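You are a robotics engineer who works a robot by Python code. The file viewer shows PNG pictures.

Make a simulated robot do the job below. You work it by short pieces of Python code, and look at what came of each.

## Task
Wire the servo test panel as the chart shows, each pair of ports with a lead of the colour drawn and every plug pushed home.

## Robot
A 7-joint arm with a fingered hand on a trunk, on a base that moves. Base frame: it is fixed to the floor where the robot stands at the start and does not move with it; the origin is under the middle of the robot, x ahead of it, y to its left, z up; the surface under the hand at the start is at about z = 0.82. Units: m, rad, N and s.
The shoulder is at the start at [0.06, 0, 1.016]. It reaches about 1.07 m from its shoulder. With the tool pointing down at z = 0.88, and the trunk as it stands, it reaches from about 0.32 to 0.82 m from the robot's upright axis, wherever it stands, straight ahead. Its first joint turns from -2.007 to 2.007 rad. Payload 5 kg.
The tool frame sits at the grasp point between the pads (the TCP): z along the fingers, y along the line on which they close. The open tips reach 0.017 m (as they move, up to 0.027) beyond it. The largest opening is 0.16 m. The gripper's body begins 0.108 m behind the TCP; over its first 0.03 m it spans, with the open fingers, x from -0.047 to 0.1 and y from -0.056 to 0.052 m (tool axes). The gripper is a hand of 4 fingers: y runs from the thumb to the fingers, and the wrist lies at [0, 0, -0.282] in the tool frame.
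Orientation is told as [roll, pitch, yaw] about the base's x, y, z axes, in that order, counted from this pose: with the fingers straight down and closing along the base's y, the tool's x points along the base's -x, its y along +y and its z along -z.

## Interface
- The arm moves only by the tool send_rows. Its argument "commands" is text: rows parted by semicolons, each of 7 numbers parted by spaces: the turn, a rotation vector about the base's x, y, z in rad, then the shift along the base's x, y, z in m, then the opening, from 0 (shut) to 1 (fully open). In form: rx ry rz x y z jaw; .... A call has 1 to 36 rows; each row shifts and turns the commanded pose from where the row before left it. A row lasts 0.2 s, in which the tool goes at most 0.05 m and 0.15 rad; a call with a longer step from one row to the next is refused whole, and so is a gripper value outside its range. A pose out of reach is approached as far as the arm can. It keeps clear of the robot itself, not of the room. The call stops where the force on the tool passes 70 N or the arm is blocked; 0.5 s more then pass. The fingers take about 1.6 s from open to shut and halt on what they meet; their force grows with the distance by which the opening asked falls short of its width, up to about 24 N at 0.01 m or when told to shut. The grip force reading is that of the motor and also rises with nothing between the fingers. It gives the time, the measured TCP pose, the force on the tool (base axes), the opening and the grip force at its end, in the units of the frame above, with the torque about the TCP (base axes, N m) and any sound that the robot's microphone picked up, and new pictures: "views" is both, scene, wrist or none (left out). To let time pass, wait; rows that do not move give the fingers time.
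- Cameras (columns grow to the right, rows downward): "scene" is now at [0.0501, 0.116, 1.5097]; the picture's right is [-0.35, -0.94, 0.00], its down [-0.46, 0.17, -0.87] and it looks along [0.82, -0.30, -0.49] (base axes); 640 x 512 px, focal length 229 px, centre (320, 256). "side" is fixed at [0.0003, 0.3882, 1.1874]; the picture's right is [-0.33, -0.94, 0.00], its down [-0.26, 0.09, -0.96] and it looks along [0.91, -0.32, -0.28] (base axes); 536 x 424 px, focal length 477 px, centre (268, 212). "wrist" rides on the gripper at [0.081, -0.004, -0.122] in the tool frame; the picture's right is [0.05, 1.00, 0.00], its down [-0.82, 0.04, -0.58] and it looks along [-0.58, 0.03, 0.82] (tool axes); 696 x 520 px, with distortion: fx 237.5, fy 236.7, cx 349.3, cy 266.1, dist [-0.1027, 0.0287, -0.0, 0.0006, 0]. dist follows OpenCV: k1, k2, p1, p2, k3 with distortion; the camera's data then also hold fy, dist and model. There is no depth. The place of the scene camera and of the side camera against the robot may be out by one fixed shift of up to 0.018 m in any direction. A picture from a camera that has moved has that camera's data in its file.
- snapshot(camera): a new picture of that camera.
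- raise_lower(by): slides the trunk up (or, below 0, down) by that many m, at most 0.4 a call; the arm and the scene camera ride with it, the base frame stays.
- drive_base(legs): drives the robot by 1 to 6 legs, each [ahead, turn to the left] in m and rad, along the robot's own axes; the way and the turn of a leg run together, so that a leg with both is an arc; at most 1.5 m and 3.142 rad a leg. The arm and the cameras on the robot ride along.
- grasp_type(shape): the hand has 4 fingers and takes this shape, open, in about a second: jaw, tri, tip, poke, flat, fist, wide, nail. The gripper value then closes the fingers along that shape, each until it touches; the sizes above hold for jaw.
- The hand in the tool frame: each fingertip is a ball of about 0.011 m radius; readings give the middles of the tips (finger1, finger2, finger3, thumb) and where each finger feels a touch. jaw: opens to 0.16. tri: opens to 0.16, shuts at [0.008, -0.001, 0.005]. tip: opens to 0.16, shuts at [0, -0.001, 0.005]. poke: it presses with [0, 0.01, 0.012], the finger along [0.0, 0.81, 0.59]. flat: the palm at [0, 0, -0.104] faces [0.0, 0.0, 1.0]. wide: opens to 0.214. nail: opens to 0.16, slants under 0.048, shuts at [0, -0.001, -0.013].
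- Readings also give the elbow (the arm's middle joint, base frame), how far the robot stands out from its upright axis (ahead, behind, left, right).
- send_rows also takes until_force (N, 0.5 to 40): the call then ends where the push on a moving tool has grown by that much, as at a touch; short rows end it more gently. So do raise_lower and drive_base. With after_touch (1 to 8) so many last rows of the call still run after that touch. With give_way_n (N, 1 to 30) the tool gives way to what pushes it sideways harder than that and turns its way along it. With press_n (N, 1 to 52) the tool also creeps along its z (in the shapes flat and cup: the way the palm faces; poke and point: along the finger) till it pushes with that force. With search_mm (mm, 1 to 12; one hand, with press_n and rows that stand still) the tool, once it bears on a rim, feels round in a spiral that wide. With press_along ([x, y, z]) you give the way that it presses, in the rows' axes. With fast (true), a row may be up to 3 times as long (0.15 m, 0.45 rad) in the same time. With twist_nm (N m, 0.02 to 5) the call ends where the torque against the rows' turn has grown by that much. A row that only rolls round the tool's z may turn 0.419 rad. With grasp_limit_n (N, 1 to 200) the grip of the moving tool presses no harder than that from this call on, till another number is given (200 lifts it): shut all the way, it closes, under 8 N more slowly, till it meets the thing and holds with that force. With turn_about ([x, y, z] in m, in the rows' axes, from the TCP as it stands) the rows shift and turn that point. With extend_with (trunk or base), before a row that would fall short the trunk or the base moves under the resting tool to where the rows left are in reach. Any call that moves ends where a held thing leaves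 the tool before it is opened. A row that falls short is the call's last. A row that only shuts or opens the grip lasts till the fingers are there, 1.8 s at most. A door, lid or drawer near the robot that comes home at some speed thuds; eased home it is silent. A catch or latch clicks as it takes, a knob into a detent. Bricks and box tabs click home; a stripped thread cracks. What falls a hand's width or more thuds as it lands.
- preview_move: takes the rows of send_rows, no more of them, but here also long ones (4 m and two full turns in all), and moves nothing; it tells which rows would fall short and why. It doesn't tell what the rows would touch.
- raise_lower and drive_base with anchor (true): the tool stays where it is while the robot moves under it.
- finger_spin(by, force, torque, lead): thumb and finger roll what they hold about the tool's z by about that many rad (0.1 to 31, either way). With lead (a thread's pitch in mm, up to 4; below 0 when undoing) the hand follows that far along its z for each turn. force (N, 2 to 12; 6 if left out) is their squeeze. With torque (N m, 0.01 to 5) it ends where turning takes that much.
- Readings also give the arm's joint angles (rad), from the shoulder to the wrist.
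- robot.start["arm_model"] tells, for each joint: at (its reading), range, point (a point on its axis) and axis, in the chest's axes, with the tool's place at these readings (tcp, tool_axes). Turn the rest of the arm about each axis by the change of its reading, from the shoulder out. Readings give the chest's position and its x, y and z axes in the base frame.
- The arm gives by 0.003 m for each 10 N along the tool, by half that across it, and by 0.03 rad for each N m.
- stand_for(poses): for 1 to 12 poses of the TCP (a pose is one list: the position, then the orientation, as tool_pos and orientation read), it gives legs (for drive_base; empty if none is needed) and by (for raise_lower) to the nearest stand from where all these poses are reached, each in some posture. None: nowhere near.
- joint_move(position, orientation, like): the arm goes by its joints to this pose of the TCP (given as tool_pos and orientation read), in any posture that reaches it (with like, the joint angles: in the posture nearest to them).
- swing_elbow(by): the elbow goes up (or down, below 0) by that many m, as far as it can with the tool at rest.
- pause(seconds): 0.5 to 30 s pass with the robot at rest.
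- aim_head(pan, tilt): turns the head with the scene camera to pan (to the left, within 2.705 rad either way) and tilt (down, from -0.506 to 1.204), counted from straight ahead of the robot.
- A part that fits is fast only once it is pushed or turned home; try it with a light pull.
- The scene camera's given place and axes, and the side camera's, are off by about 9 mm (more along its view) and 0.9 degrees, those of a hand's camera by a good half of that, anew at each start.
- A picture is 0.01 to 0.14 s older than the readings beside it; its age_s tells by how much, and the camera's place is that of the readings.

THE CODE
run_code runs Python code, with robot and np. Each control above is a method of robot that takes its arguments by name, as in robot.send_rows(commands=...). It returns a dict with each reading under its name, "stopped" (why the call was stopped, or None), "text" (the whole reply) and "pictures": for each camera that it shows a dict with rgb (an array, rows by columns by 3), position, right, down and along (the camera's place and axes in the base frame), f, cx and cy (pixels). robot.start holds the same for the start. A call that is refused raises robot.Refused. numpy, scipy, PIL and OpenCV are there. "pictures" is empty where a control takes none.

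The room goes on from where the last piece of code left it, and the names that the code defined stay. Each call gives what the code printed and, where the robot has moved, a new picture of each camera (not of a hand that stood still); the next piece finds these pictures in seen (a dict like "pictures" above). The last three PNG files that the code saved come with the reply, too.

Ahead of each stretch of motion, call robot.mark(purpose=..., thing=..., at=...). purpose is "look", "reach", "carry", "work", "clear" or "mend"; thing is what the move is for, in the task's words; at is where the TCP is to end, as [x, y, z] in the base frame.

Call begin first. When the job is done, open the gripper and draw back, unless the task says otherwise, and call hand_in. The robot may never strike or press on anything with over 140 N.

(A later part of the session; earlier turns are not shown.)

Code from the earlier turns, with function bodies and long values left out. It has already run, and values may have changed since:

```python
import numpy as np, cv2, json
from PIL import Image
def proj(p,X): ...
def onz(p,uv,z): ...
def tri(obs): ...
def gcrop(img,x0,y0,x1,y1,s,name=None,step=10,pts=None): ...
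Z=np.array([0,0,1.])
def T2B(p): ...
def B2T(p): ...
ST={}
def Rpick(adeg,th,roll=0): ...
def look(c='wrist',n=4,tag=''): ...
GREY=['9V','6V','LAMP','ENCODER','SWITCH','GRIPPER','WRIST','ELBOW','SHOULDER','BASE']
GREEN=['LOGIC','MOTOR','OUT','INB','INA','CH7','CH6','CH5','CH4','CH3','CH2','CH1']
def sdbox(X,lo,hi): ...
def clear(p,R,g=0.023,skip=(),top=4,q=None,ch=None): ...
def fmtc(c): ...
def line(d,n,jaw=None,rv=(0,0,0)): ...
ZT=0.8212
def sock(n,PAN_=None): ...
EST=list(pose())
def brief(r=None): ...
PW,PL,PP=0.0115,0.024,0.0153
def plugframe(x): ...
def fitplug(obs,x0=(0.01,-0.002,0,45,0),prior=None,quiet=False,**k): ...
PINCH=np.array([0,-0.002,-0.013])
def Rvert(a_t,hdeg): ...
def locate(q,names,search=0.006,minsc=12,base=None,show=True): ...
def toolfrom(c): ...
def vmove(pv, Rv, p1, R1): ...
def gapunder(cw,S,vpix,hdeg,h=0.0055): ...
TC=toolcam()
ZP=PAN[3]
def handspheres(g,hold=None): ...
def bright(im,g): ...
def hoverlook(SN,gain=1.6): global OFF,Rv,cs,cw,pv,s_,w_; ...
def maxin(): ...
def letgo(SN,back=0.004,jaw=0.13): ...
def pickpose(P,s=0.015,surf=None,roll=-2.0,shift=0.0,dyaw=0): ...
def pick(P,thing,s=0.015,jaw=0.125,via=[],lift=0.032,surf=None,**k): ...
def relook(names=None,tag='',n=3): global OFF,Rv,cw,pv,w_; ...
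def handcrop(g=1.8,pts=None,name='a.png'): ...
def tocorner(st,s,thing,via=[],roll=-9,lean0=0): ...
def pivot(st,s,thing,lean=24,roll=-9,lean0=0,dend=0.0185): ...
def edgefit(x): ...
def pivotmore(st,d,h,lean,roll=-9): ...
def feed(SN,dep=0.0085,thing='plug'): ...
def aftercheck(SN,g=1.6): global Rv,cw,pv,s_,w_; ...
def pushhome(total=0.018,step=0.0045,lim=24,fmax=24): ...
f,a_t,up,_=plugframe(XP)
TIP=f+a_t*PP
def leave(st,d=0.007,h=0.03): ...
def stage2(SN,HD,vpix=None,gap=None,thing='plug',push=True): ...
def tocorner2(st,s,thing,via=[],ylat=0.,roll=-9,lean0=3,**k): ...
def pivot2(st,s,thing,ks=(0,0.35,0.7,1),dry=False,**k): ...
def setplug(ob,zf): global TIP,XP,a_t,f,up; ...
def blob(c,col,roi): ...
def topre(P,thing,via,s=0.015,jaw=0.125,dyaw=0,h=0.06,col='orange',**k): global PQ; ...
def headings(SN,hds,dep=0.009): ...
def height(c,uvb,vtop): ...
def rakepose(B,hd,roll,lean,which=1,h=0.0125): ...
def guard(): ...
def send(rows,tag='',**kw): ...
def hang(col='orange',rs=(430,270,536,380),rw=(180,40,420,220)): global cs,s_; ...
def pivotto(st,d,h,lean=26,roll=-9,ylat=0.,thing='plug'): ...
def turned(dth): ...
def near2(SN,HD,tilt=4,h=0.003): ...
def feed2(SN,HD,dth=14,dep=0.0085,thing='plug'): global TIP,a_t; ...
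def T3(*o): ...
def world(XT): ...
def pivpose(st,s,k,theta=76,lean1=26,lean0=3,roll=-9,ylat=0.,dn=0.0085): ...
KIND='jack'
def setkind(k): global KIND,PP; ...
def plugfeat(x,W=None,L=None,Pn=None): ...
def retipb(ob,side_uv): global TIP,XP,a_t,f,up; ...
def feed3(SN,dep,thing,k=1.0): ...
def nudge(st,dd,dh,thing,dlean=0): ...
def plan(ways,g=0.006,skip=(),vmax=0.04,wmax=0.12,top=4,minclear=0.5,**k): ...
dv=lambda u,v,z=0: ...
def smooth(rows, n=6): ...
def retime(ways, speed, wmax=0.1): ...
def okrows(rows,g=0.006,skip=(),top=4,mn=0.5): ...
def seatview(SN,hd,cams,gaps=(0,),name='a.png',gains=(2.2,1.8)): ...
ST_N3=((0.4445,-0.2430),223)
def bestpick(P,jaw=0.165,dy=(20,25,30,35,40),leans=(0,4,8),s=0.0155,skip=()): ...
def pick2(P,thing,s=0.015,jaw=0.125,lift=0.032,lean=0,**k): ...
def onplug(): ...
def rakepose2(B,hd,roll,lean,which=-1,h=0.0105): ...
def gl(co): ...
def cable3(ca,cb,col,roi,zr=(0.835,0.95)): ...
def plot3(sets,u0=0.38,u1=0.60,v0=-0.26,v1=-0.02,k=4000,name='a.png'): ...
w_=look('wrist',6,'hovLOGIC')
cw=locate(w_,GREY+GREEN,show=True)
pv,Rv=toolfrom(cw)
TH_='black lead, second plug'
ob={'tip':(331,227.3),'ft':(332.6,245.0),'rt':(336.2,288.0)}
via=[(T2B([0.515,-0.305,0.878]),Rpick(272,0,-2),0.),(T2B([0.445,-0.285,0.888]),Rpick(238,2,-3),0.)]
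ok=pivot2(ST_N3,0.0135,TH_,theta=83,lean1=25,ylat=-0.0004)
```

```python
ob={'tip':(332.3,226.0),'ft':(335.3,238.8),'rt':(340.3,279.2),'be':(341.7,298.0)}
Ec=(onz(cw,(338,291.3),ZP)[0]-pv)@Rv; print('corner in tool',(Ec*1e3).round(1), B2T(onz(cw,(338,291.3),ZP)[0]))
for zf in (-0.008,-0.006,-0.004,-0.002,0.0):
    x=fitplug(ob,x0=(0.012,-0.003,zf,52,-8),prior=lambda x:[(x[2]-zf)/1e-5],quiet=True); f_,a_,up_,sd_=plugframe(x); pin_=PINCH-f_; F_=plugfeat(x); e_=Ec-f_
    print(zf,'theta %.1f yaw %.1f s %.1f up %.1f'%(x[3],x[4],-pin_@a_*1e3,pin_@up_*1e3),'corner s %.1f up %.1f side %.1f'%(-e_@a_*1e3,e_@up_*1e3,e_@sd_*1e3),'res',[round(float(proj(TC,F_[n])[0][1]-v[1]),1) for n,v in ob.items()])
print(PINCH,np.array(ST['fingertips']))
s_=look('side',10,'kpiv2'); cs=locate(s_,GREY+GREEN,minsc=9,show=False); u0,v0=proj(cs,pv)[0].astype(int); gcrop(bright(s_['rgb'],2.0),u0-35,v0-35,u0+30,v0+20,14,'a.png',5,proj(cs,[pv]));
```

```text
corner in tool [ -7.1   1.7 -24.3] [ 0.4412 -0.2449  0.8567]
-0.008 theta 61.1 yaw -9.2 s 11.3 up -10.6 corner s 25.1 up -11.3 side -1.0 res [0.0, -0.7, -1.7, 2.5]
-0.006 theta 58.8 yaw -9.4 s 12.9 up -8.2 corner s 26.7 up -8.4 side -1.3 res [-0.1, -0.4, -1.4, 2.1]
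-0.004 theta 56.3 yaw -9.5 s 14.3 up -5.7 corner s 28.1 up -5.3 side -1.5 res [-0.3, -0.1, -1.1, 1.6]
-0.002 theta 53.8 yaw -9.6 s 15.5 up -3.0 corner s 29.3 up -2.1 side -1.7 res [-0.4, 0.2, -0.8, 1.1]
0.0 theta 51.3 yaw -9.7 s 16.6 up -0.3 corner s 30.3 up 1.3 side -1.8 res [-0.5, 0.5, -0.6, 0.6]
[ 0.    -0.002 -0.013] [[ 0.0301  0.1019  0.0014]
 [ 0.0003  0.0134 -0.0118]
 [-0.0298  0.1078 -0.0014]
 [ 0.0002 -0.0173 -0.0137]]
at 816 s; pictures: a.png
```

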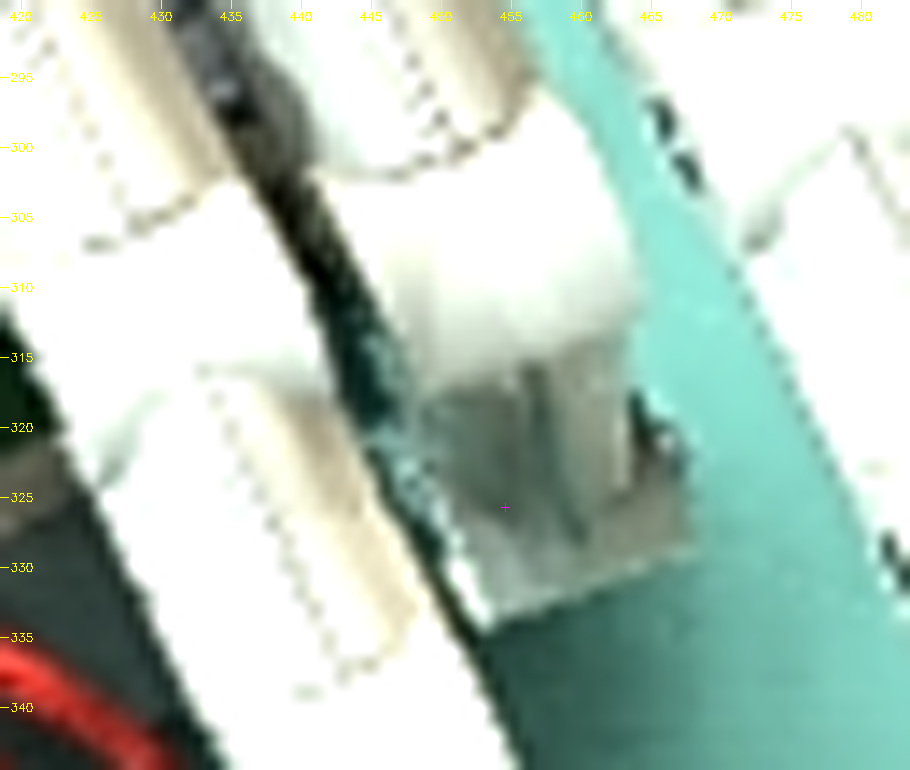

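```python
Cw=onz(cw,(338,291.3),ZP)[0]
def arcpose(Cw,hd,ang,dist,y,lean,roll=-9):
    R=Rpick(hd,lean,roll); e=np.array([-dist*np.cos(np.radians(ang)),y,PINCH[2]-dist*np.sin(np.radians(ang))]); return Cw-R@e,R
W=[vmove(pv,Rv,*arcpose(Cw,223,a_,d_,y_,l_))+(0.,) for a_,d_,y_,l_ in ((68,0.0136,0.003,23),(81,0.014,0.003,21))]
for w_1 in W: print((B2T(w_1[0]-EST[0])*1e3).round(1))
rows=plan(W,vmax=0.002,wmax=0.03,top=5,minclear=-1)
if rows is not None:
    robot.mark(purpose='work',thing=TH_,at=list(W[-1][0])); send(rows,until_force=4.5); brief(); relook(tag='pivot')
    a=gcrop(bright(w_['rgb'],2.4),295,215,375,320,8,'a.png',10); print(np.array(ST['fingertips']))
```

```text
[ 2.   0.9 -2.7]
[ 3.9  3.3 -5.4]
clearance: spare/table 2.1@5; spare/plug LOGIC 4.0@5; fingertip/panel 5.4@5; thumbtip/panel 6.2@5; nail/table 7.2@5 | rows 6 q [-0.08  0.58 -0.41  1.77 -0.34  0.69  2.01]
t 817.5 T [ 0.4327 -0.2515  0.8306] F [-0.5 -1.2 -0.9] M [0.04, 0.01, 0.01] gap 0.0082 grip 2.9 | stop: 
   touch [None, [0.0018, 0.0046, -0.0124], None, [0.0017, -0.0079, -0.0145]]
no rings
OFF [-0.7 -0.1  0.1]
[[ 0.0292  0.1081 -0.0021]
 [ 0.0003  0.0134 -0.0118]
 [-0.0301  0.1087 -0.0028]
 [-0.0001 -0.0191 -0.0142]]
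at 817 s; pictures: scene, wrist, side, a.png
```

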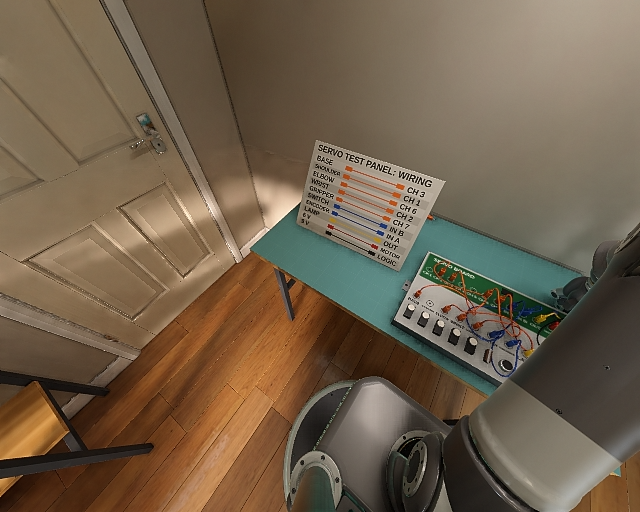

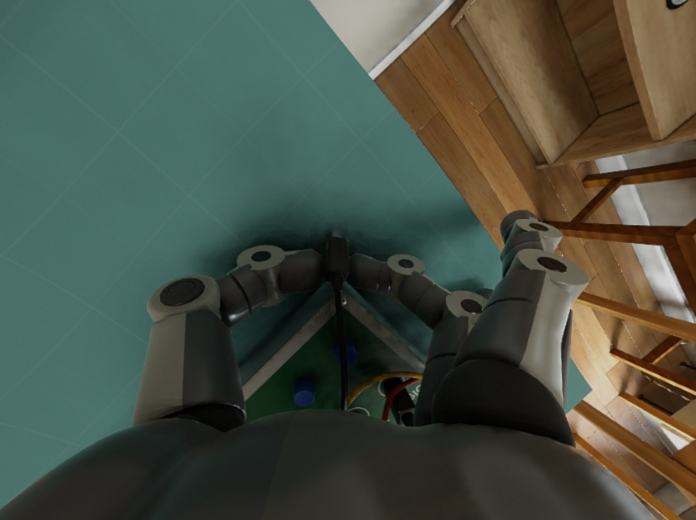

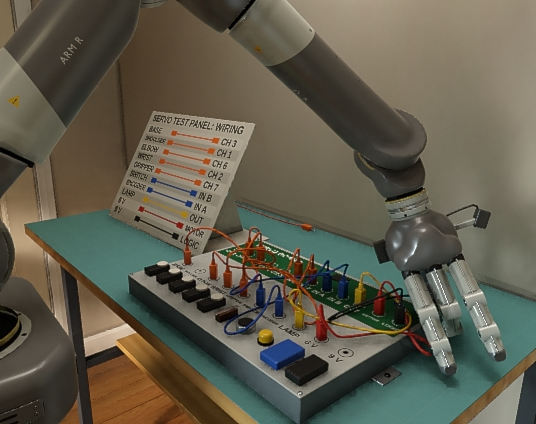

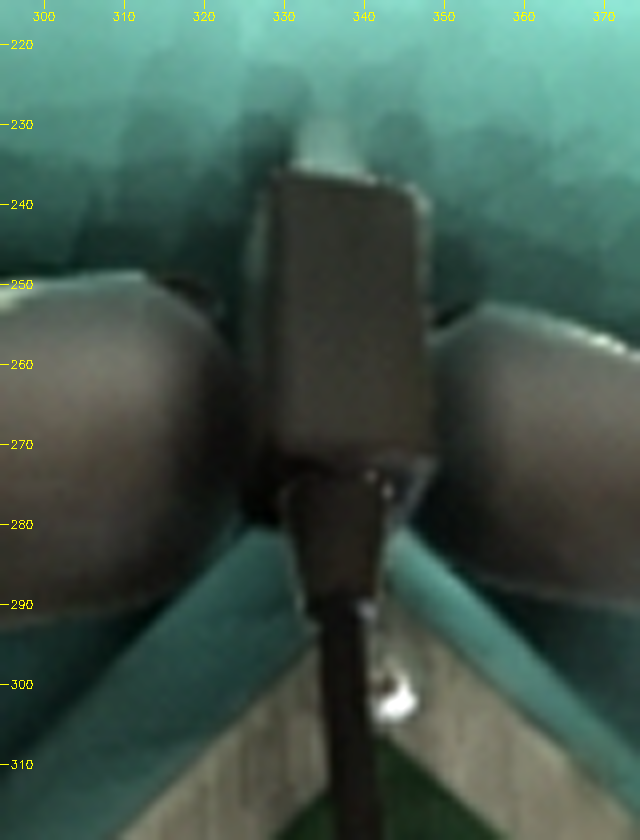

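```python
ob={'tip':(335.3,229.0),'ft':(335.8,237.0),'rt':(336.8,270.8),'be':(337.3,290.0)}
for zf in (-0.004,-0.002,0.0,0.002,0.004):
    x=fitplug(ob,x0=(0.012,-0.003,zf,68,-3),prior=lambda x:[(x[2]-zf)/1e-5],quiet=True); f_,a_,up_,sd_=plugframe(x); pin_=PINCH-f_; F_=plugfeat(x); T_=f_+a_*PP
    print(zf,'theta %.1f yaw %.1f s %.1f up %.1f'%(x[3],x[4],-pin_@a_*1e3,pin_@up_*1e3),'tip',(T_*1e3).round(1),'over table %.1f'%(((pv+Rv@T_)[2]-ZT)*1e3),'res',[round(float(proj(TC,F_[n])[0][1]-v[1]),1) for n,v in ob.items()])
```

```text
-0.004 theta 75.0 yaw -4.2 s 11.8 up -9.7 tip [15.3 -1.8  6.6] over table 9.3 res [0.1, -0.0, -1.9, 1.9]
-0.002 theta 73.8 yaw -4.3 s 13.6 up -7.9 tip [14.5 -1.8  8.5] over table 7.3 res [0.0, 0.1, -1.7, 1.7]
0.0 theta 72.5 yaw -4.3 s 15.4 up -6.0 tip [13.7 -1.9 10.5] over table 5.2 res [-0.1, 0.2, -1.5, 1.5]
0.002 theta 71.2 yaw -4.3 s 17.1 up -4.0 tip [12.9 -2.  12.4] over table 3.1 res [-0.2, 0.4, -1.3, 1.2]
0.004 theta 69.9 yaw -4.4 s 18.7 up -2.0 tip [12.1 -2.  14.3] over table 1.1 res [-0.3, 0.5, -1.1, 1.0]
at 817 s; pictures: none, as the robot has not moved
```

```python
ob.pop('be'); setplug(ob,0.001); headings('9V',[-58,-54,-50,-46],0.006)
SN='9V'; HD=-52; S=sock(SN); Ri=Rvert(a_t,HD); OFF=T2B([-0.0005,0.0005,0]); ph=S+Z*0.035-Ri@TIP+OFF
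ways=leave(ST_N3)+[(T2B([0.424,-0.255,0.93]),Rpick(242,6,-3),0.),(T2B([0.432,-0.19,0.98]),Rpick(272,-4,-3),0.),(T2B([0.452,-0.085,0.965]),Rpick(302,-14,-3),0.),(ph+Z*0.022,Ri,0.),(ph,Ri,0.)]
rows=plan(ways,vmax=0.022,wmax=0.1)
if rows is not None:
    robot.mark(purpose='carry',thing=TH_+' to 9 V',at=list(ph)); send(rows); brief(); hoverlook(SN,gain=1.8)
```

```text
TIP [13.5 -1.9 11.3] axis [ 0.34 -0.07  0.94]
-58 thumb/parts 2.2; thumb/plug 6V 3.6; nail/panel 6.7; thumbtip/panel 9.4 || open thumb/parts 0.0; thumb/plug 6V 4.4 || home thumb/plug 6V 1.3; thumbtip/plug 6V 10.1
-54 thumb/parts 0.4; thumb/plug 6V 6.1; nail/panel 6.7; thumbtip/panel 9.4 || open thumb/parts -1.8; nail/panel 6.4 || home thumb/plug 6V 3.5; thumbtip/plug 6V 10.9
-50 thumb/parts -1.2; nail/panel 6.7; thumb/plug 6V 8.5; thumbtip/panel 9.4 || open thumb/parts -3.3; nail/panel 6.4 || home thumb/plug 6V 5.8; thumbtip/plug 6V 11.7
-46 thumb/parts -2.5; nail/panel 6.7; thumbtip/panel 9.4; thumb/panel 9.8 || open thumb/parts -4.3; nail/panel 6.4 || home thumb/plug 6V 8.0; thumbtip/plug 6V 12.6
clearance: spare/table 7.3@0; fingertip/panel 9.6@0; thumbtip/panel 10.2@0; spare/plug LOGIC 11.8@0 | rows 21 q [ 0.26  0.22 -0.05  2.02 -0.72  1.23  0.41]
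t 822.1 T [ 0.4613 -0.0497  0.9071] F [ 0.2  1.1 -0.7] M [-0.01, 0.01, 0.0] gap 0.0076 grip 2.6 | stop: 
   touch [None, [0.0026, 0.005, -0.0134], None, [0.0027, -0.007, -0.015]]
located wrist ['9V', 'ENCODER', 'LOGIC'] shift [ 0.3 -2.5 -1.2] rot [-1.7 -0.4 -0.2] rms 0.10
tip rel socket [ 1.2  0.6 34.9] tilt [-0.2  0.1]
at 822 s; pictures: scene, wrist, side, a.png
```

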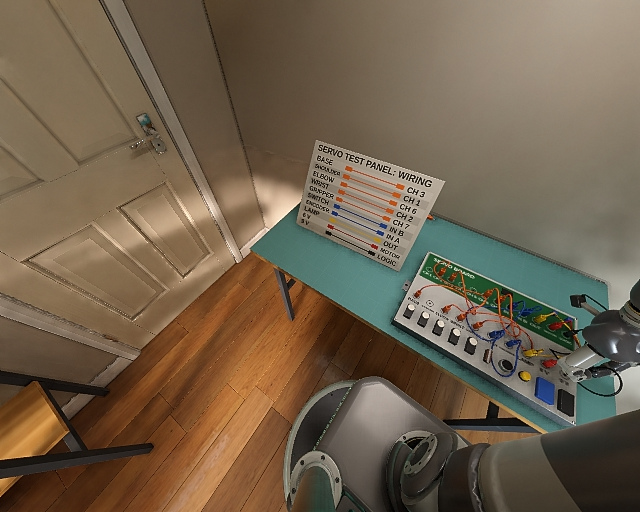

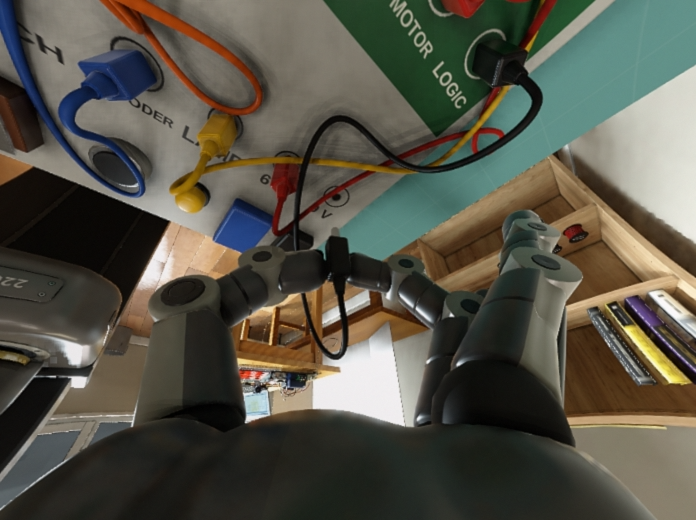

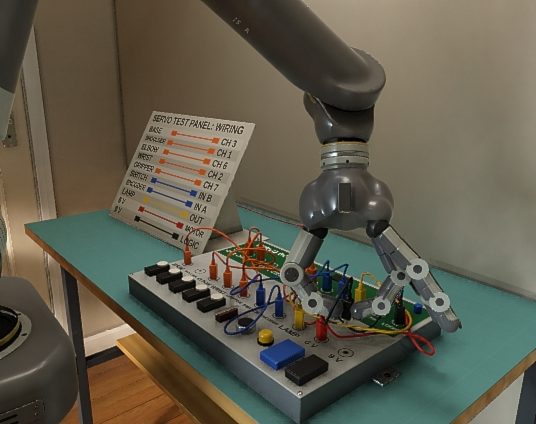

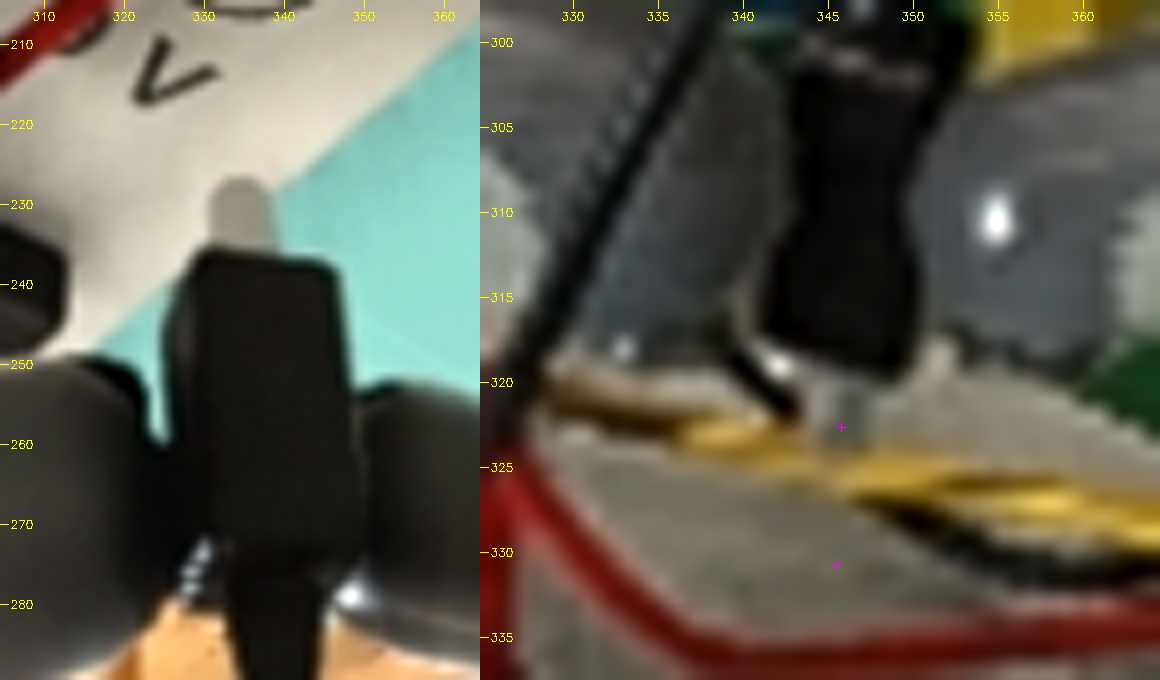

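```python
a=gcrop(bright(w_['rgb'],4.0),310,215,365,305,9,None,10); b=gcrop(bright(s_['rgb'],1.6),315,280,385,361,10,None,10)
Image.fromarray(np.hstack([a,b])).save('a.png')
ob={'tip':(334.4,226.7),'ft':(335.4,236.3),'rt':(338.6,272.5)}
retipb(ob,(345.4,324.2)); print(a_t,TIP)
Qc=cable3(cw,cs,'red',(280,140,440,235),(0.857,0.90)); Qc=Qc[(np.abs(Qc[:,0]-0.47)<0.03)&(np.abs(Qc[:,1]+0.07)<0.04)]
print((np.c_[Qc[:,:2]-B2T(S)[:2],Qc[:,2]-ZP]*1e3).round(0)[::4].tolist())
```

```text
tip in tool [15.4 -2.3  8.7] [array([0.2, 0. ]), array([-0.1, -0. ])]
front [11.9 -1.2 -1.3] theta 65.5 yaw -6.8 tip [16.4 -2.5  8.7] pinch s 15.4 up -6.0 sd [0.2 0.1 0.1 0.9 0.4] res [-0.2 -0.7  0.4  1.1 -0.2 -0.5 -0.  -1.4]
[ 0.4115 -0.1187  0.9036] [ 0.0159 -0.0024  0.0087]
[[32.0, -15.0, 5.0], [0.0, -41.0, 9.0], [33.0, -3.0, 4.0], [3.0, -36.0, 14.0], [3.0, -31.0, 11.0], [5.0, -26.0, 11.0], [6.0, -24.0, 11.0], [7.0, -20.0, 11.0], [12.0, -22.0, 20.0], [10.0, -13.0, 13.0], [13.0, -5.0, 14.0], [16.0, 2.0, 18.0], [16.0, 3.0, 19.0], [19.0, 6.0, 23.0], [20.0, 7.0, 25.0], [22.0, 8.0, 27.0], [21.0, 13.0, 24.0], [18.0, 20.0, 21.0], [27.0, 9.0, 36.0], [23.0, 20.0, 27.0], [20.0, 27.0, 22.0], [28.0, 11.0, 39.0], [26.0, 16.0, 35.0], [22.0, 22.0, 28.0], [21.0, 27.0, 24.0], [28.0, 12.0, 40.0], [29.0, 13.0, 41.0], [26.0, 22.0, 34.0]]
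at 822 s; pictures: a.png
```

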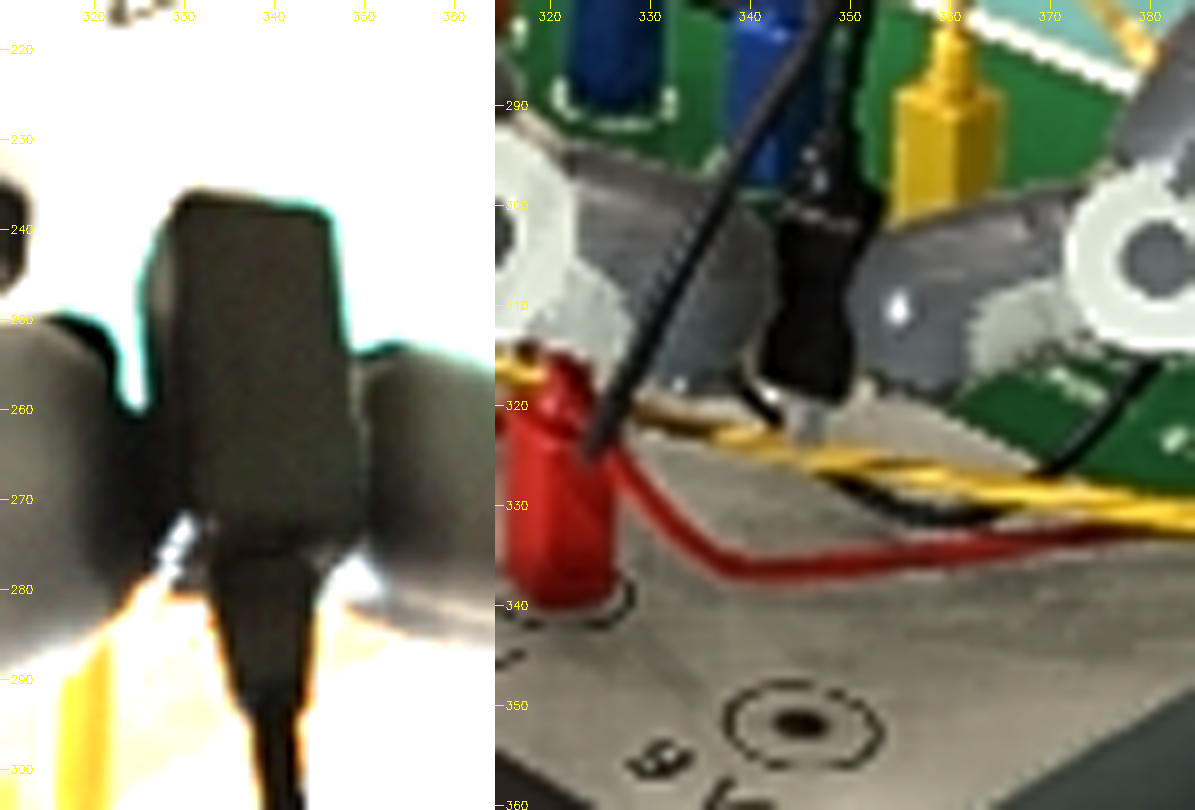

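```python
_w3=world
def world(XT):
    D=_w3(XT); D['parts']=np.minimum(sdbox(XT,(0.53,-0.020,0.8),(0.848,0.025,ZP+.0155)),sdbox(XT,(0.450,-0.014,0.8),(0.523,0.03,ZP+.0125))); return D
headings('9V',[-60,-56,-52,-48],0.006)
HD=-54; Ri=Rvert(a_t,HD)
W=[vmove(pv,Rv,S+Z*h_+dv(-0.002,0.001)*k_-Ri@TIP,Ri)+(0.,) for h_,k_ in ((0.018,1),(0.009,0.5),(0.0045,0))]
rows=plan(W,vmax=0.007,wmax=0.04,top=5)
if rows is not None:
    robot.mark(purpose='carry',thing=TH_+' to 9 V',at=list(W[-1][0])); send(rows,until_force=4); brief(); hoverlook(SN,gain=1.8)
```

```text
-60 thumb/plug 6V 4.0; nail/panel 5.1; thumb/parts 6.7; thumbtip/panel 7.5 || open thumb/parts 4.2; nail/panel 4.5 || home thumb/plug 6V 0.1; thumbtip/plug 6V 9.7
-56 thumb/parts 4.6; nail/panel 5.1; thumb/plug 6V 6.6; thumbtip/panel 7.5 || open thumb/parts 2.0; nail/panel 4.5 || home thumb/plug 6V 2.4; thumbtip/plug 6V 10.5
-52 thumb/parts 2.7; nail/panel 5.1; thumbtip/panel 7.5; thumb/panel 7.6 || open thumb/parts -0.0; nail/panel 4.5 || home thumb/plug 6V 4.6; thumbtip/plug 6V 11.3
-48 thumb/parts 1.0; nail/panel 5.1; thumbtip/panel 7.5; thumb/panel 7.6 || open thumb/parts -1.7; nail/panel 4.5 || home thumb/plug 6V 6.9; thumbtip/plug 6V 12.2
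clearance: thumb/plug 6V 9.3@6; thumb/parts 10.4@6; nail/panel 15.9@6; thumbtip/plug 6V 16.0@6; thumbtip/panel 18.4@6 | rows 7 q [ 0.18  0.28 -0.1   2.06 -0.79  1.17  0.57]
t 824.0 T [ 0.4568 -0.0508  0.8756] F [ 0.1  0.2 -0.3] M [0.04, 0.0, 0.01] gap 0.0076 grip 2.8 | stop: 
   touch [None, [0.0024, 0.005, -0.0128], None, [0.0029, -0.0071, -0.0138]]
located wrist ['LOGIC'] shift [ 0.9 -2.2  0.7] rot [0.8 0.8 0.1] rms 0.00
tip rel socket [-0.3 -1.9  5. ] tilt [0.2 0. ]
at 824 s; pictures: scene, wrist, side, a.png
```

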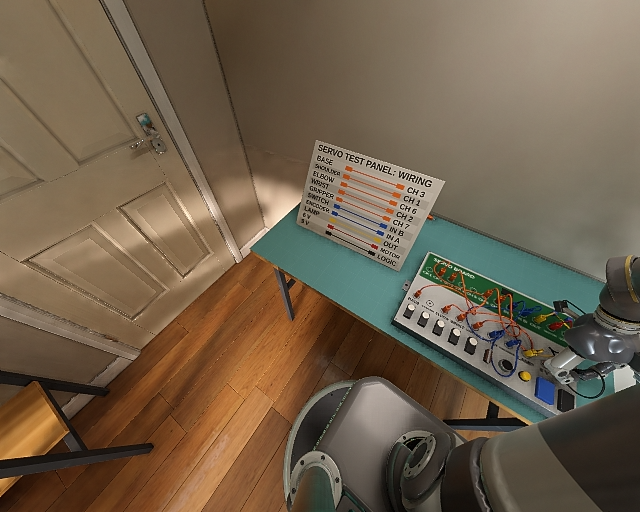

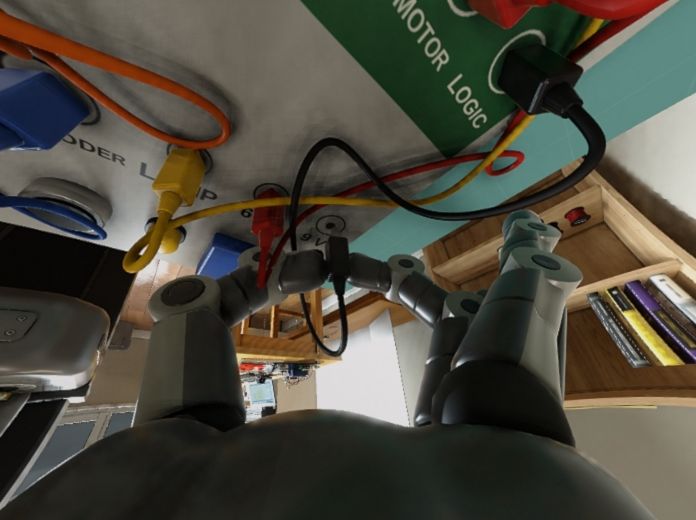

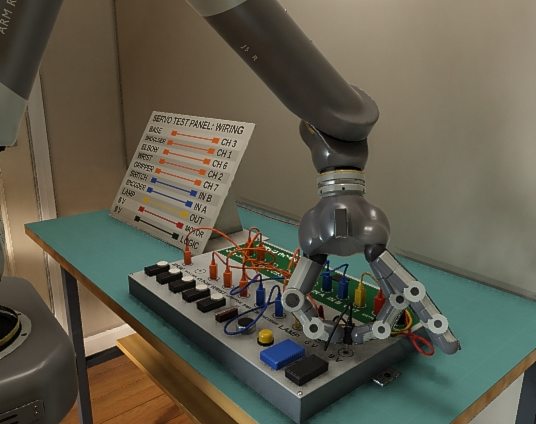

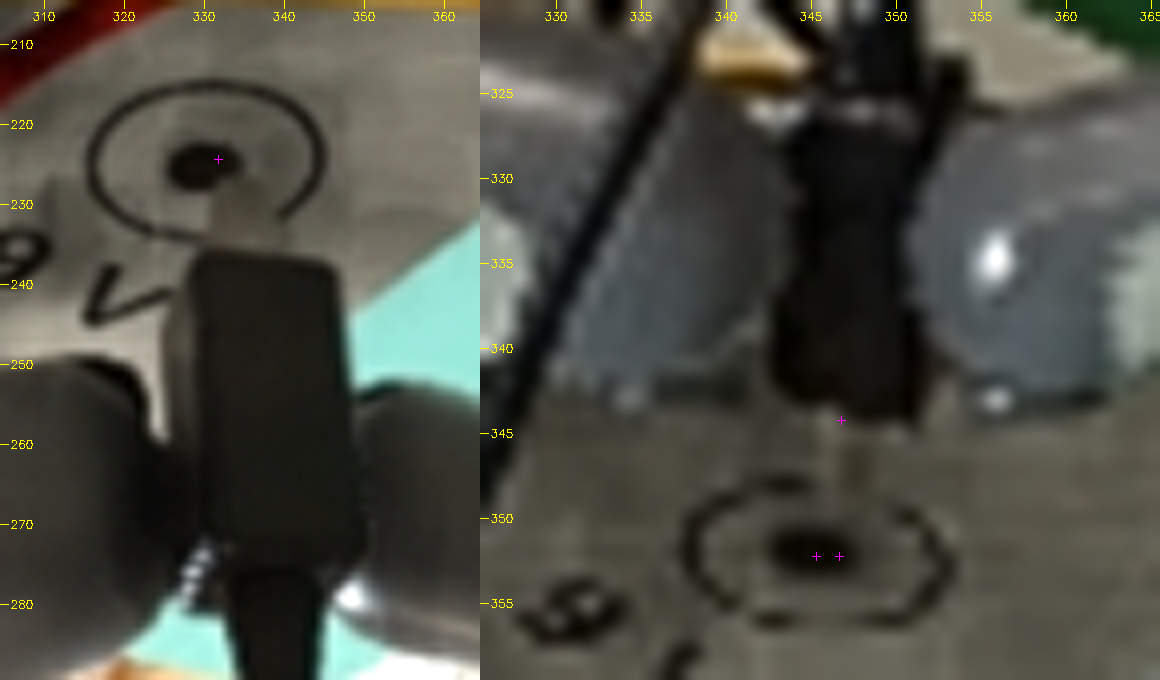

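```python
def fixcam(cw,S,uv):
    c2=dict(cw); c2['position']=cw['position']+S-onz(cw,uv,S[2])[0]; return c2
cw=fixcam(cw,S,(330.2,225.3)); pv,Rv=toolfrom(cw)
X,e=tri([(cw,(334.5,229.6)),(cs,(346.9,348.5))]); print('tri tip rel',(B2T(X-S)*1e3).round(1),e,'model',(B2T(pv+Rv@TIP-S)*1e3).round(1))
T_=(X+pv+Rv@TIP)/2; TIP=(T_-pv)@Rv; d=S-T_; hgt=-d[2]; d[2]=0
robot.mark(purpose='carry',thing=TH_+' to 9 V',at=list(EST[0]+d))
send(line(d*0.85-Z*(hgt-0.0022),3,0.0)); brief(); hoverlook(SN,gain=1.8)
```

```text
tri tip rel [-0.9 -2.2  4.7] [array([-0.6,  0. ]), array([0.3, 0. ])] model [-0.6 -3.2  5. ]
t 824.8 T [ 0.4577 -0.0469  0.8735] F [-0.1 -0.1 -0.7] M [-0.01, 0.0, 0.01] gap 0.0076 grip 3.4 | stop: 
   touch [None, [0.0024, 0.0051, -0.013], None, [0.0028, -0.007, -0.0138]]
located wrist ['LOGIC'] shift [ 0.8 -1.5  0.1] rot [ 0.8  0.6 -0.1] rms 0.00
tip rel socket [0.2 1.6 2.3] tilt [ 0.3 -0. ]
at 825 s; pictures: scene, wrist, side, a.png
```

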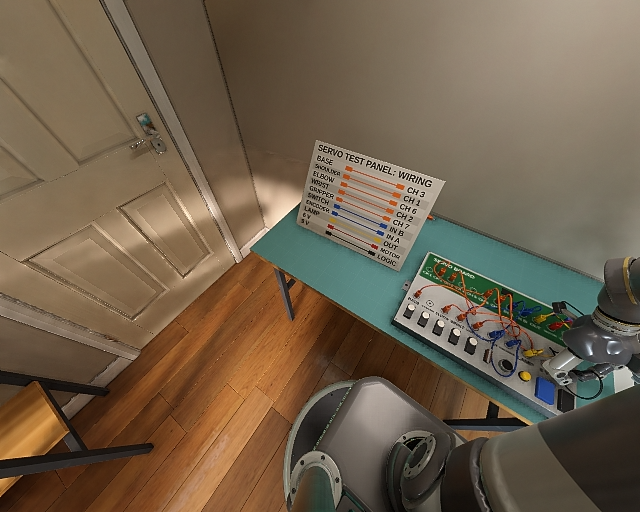

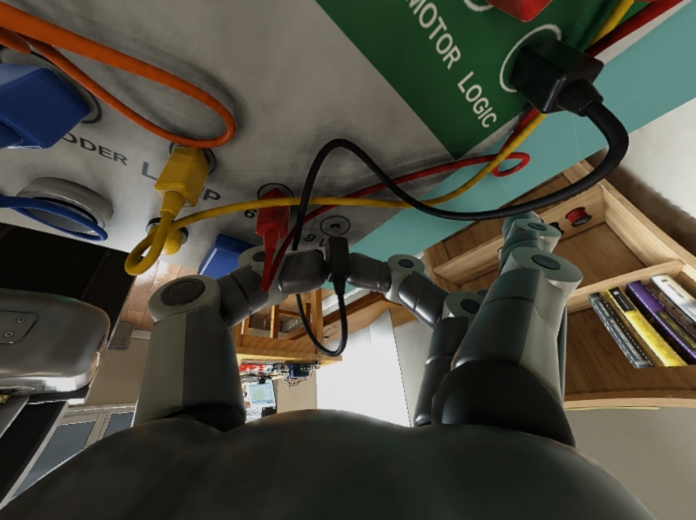

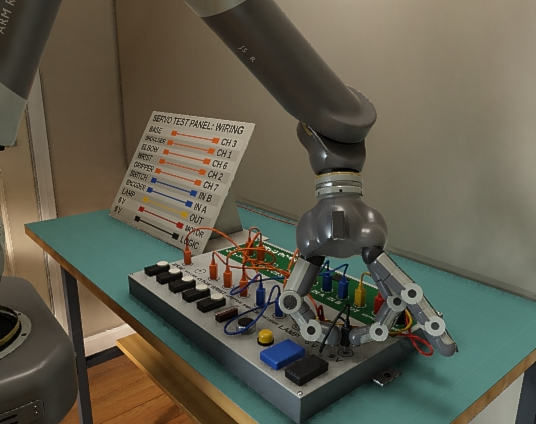

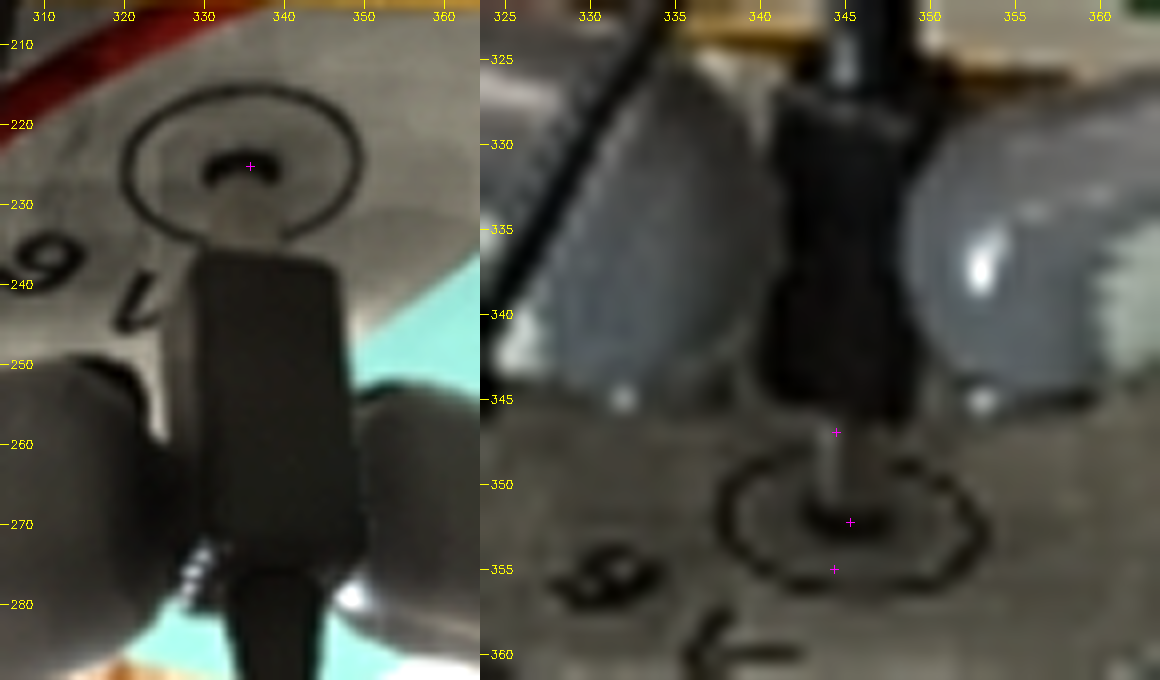

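```python
import inspect
cw=fixcam(cw,S,(334.7,226.3)); pv,Rv=toolfrom(cw)
T=pv+Rv@TIP
print('tip rel socket',(B2T(T-S)*1e3).round(2), 'EST-pv',(B2T(EST[0]-pv)*1e3).round(1))
w_=look('wrist',4,'hov9V'); s_=look('side',6,'hov9V')
a=gcrop(bright(w_['rgb'],1.8),305,205,365,290,8,None,10,proj(cw,[S,T]))
u0,v0=proj(cs,T)[0].astype(int)
b=gcrop(bright(s_['rgb'],1.4),u0-20,v0-28,u0+20,v0+12,17,None,5,proj(cs,[S]))
Image.fromarray(np.hstack([a,b])).save('a.png')
```

```text
tip rel socket [0.25 0.44 2.31] EST-pv [-1.1  3.1 -0.4]
at 825 s; pictures: a.png
```

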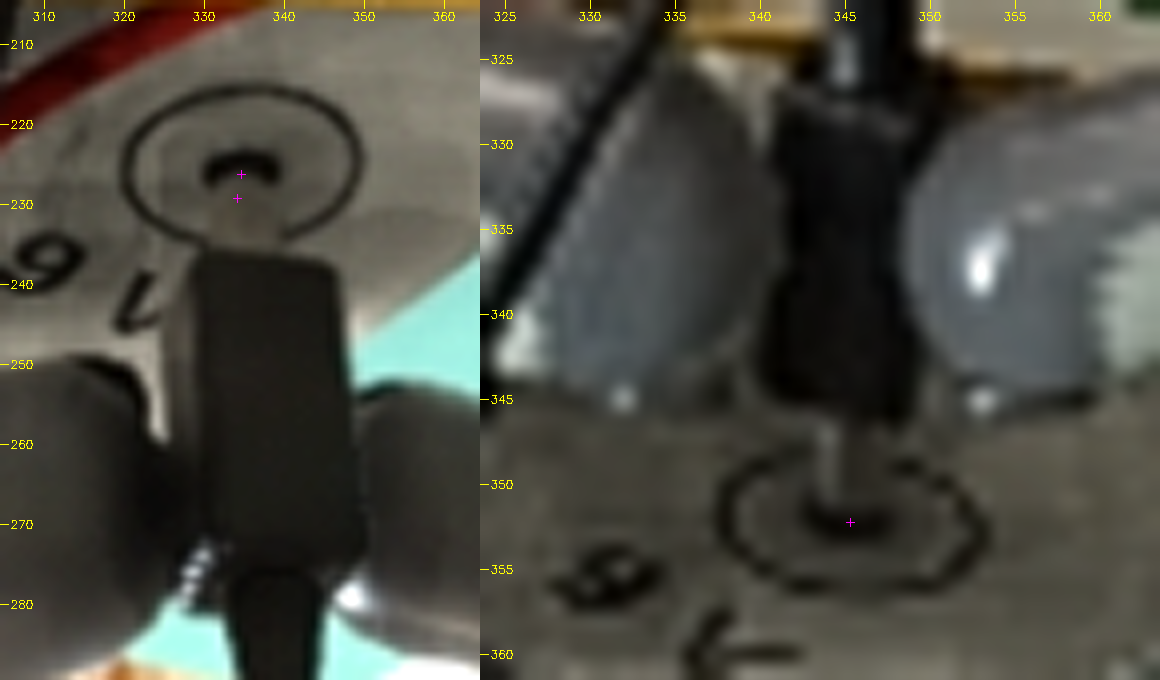

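```python
d=(S-T)*0.5; d[2]=0
robot.mark(purpose='work',thing='black lead, second plug into 9V',at=list(EST[0]+d-Z*0.0075))
r=send(line(d-Z*0.0015,2,0.0)+line(-Z*0.006,4,0.0),until_force=4.5); brief()
aftercheck(SN)
```

```text
t 826.9 T [ 0.4576 -0.0471  0.8666] F [0.  0.6 1.9] M [0.05, -0.02, 0.02] gap 0.0078 grip 4.2 | stop: stopped in row 6: the force on the tool changed by as much as was aske
   touch [None, [0.0016, 0.0045, -0.0134], None, [0.0034, -0.0065, -0.0143]]
tip rel socket [-0.   1.8 -3.8]
at 827 s; pictures: scene, wrist, side, a.png
```

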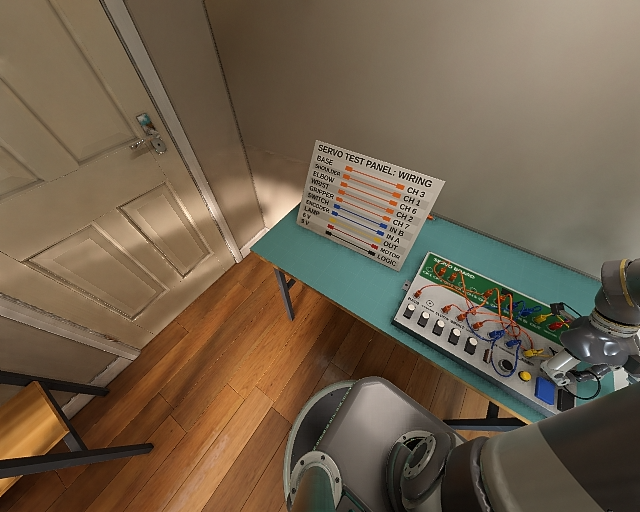

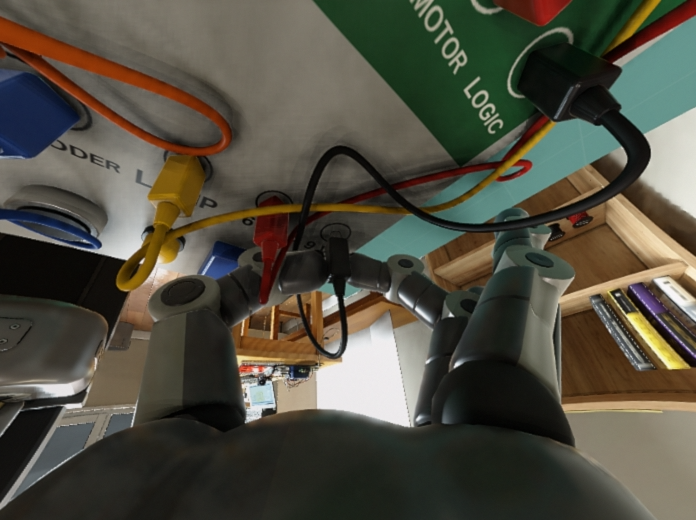

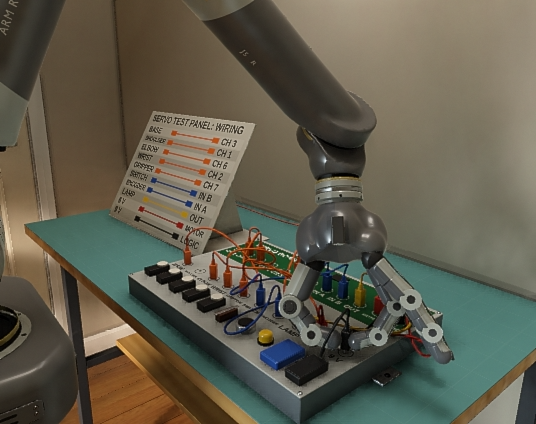

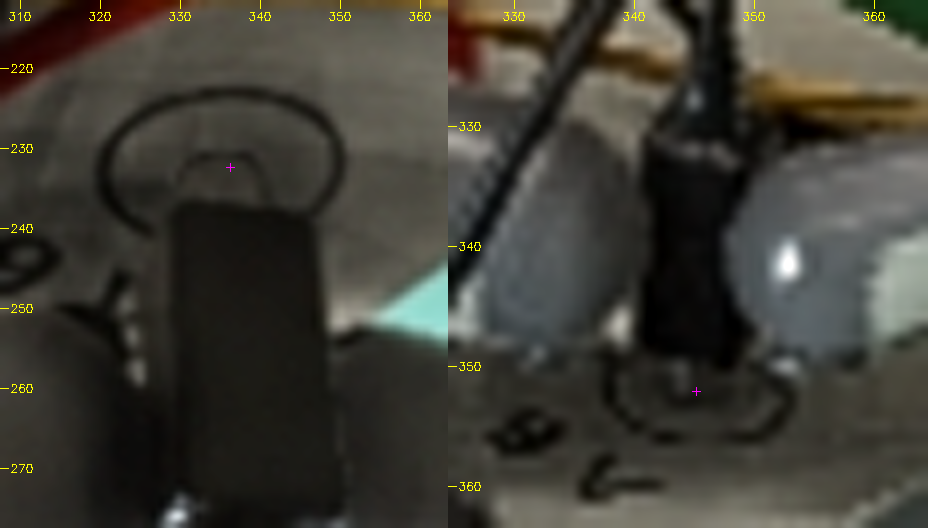

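```python
r=send(line(-Z*0.003,3,0.0),until_force=7,grasp_limit_n=8); brief()
aftercheck(SN)
cw=fixcam(cw,S,(335.5,235)) if False else cw
print(gapunder(cw,S,236.5,HD))
```

```text
t 828.0 T [ 0.4579 -0.0474  0.8644] F [0.  1.5 4. ] M [-0.01, -0.05, 0.02] gap 0.0081 grip 8.1 | stop: 
   touch [None, [0.0015, 0.0054, -0.0138], None, [0.0034, -0.0069, -0.0151]]
tip rel socket [-0.2  1.1 -6. ]
5.014288861149641
at 828 s; pictures: scene, wrist, side, a.png
```

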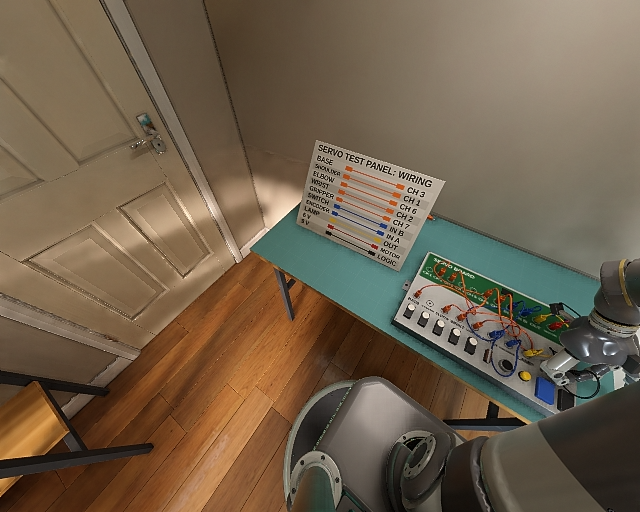

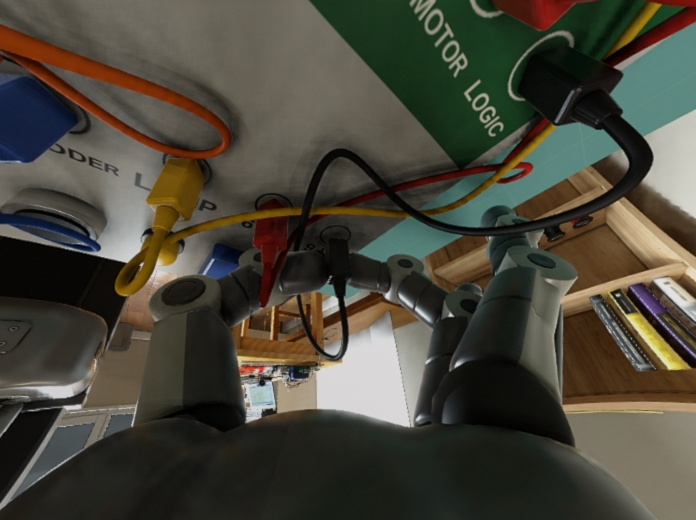

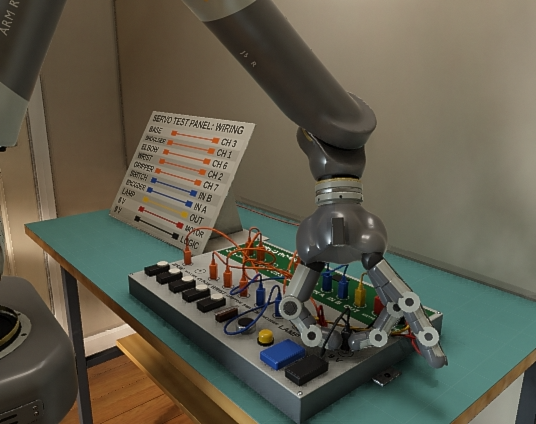

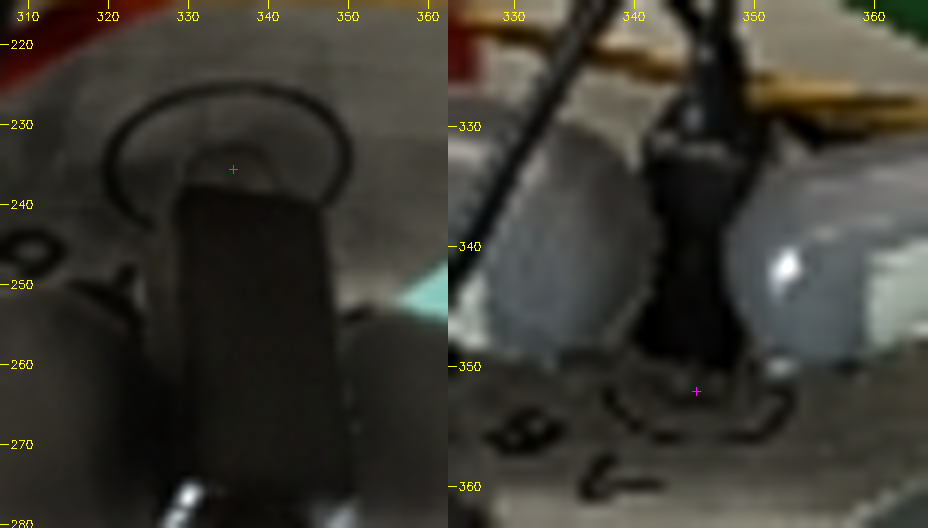

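```python
print(KIND,PL,PW,PP,globals().get('PT'),TIP,a_t)
for v in (237.5,238.5,239.5): print(v,gapunder(cw,S,v,HD))
print(fmtc(clear(pv,Rv,0.008,top=6)))
```

```text
barrel 0.024 0.0115 0.011 [[ 0.06    0.     -0.0999]
 [ 0.0599  0.      0.0001]
 [ 0.0808 -0.0034  0.1142]
 [ 0.1682 -0.0141  0.3733]
 [ 0.2989 -0.0246  0.3592]
 [ 0.5432 -0.0429  0.2523]
 [ 0.5432 -0.0429  0.1823]] [ 0.0156 -0.0026  0.0089] [ 0.4115 -0.1187  0.9036]
237.5 5.756258994565712
238.5 6.4939180525128695
239.5 7.227286286712034
thumb/parts 2.7; nail/panel 5.1; thumb/panel 7.6; thumbtip/panel 7.6; thumb/plug 6V 8.6; fingertip/panel 11.1
at 828 s; pictures: none, as the robot has not moved
```

```python
cw=fixcam(cw,S,(335.3,235.3)); pv,Rv=toolfrom(cw)
stage2(SN,-53,gap=0.0063,thing='black lead, second plug',push=False)
aftercheck(SN)
```

```text
gap 6.3
clearance: thumb/parts -1.0@0; nail/panel 4.6@0; thumbtip/panel 7.1@0 | rows 10 q [ 0.45  0.18 -0.07  2.08 -0.26  1.03  0.08]
t 833.7 T [ 0.4621 -0.0581  0.8859] F [0.5 1.5 0.6] M [0.06, -0.03, -0.02] gap 0.0039 grip 4.0 | stop: 
   mean force [-0.11, 0.74, 0.06]
   touch [None, [0.0017, 0.0037, -0.0104], None, [-0.0017, -0.0068, -0.0025]]
tip rel socket [  8.6 -11.3  21.6]
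at 834 s; pictures: scene, wrist, side, a.png
```

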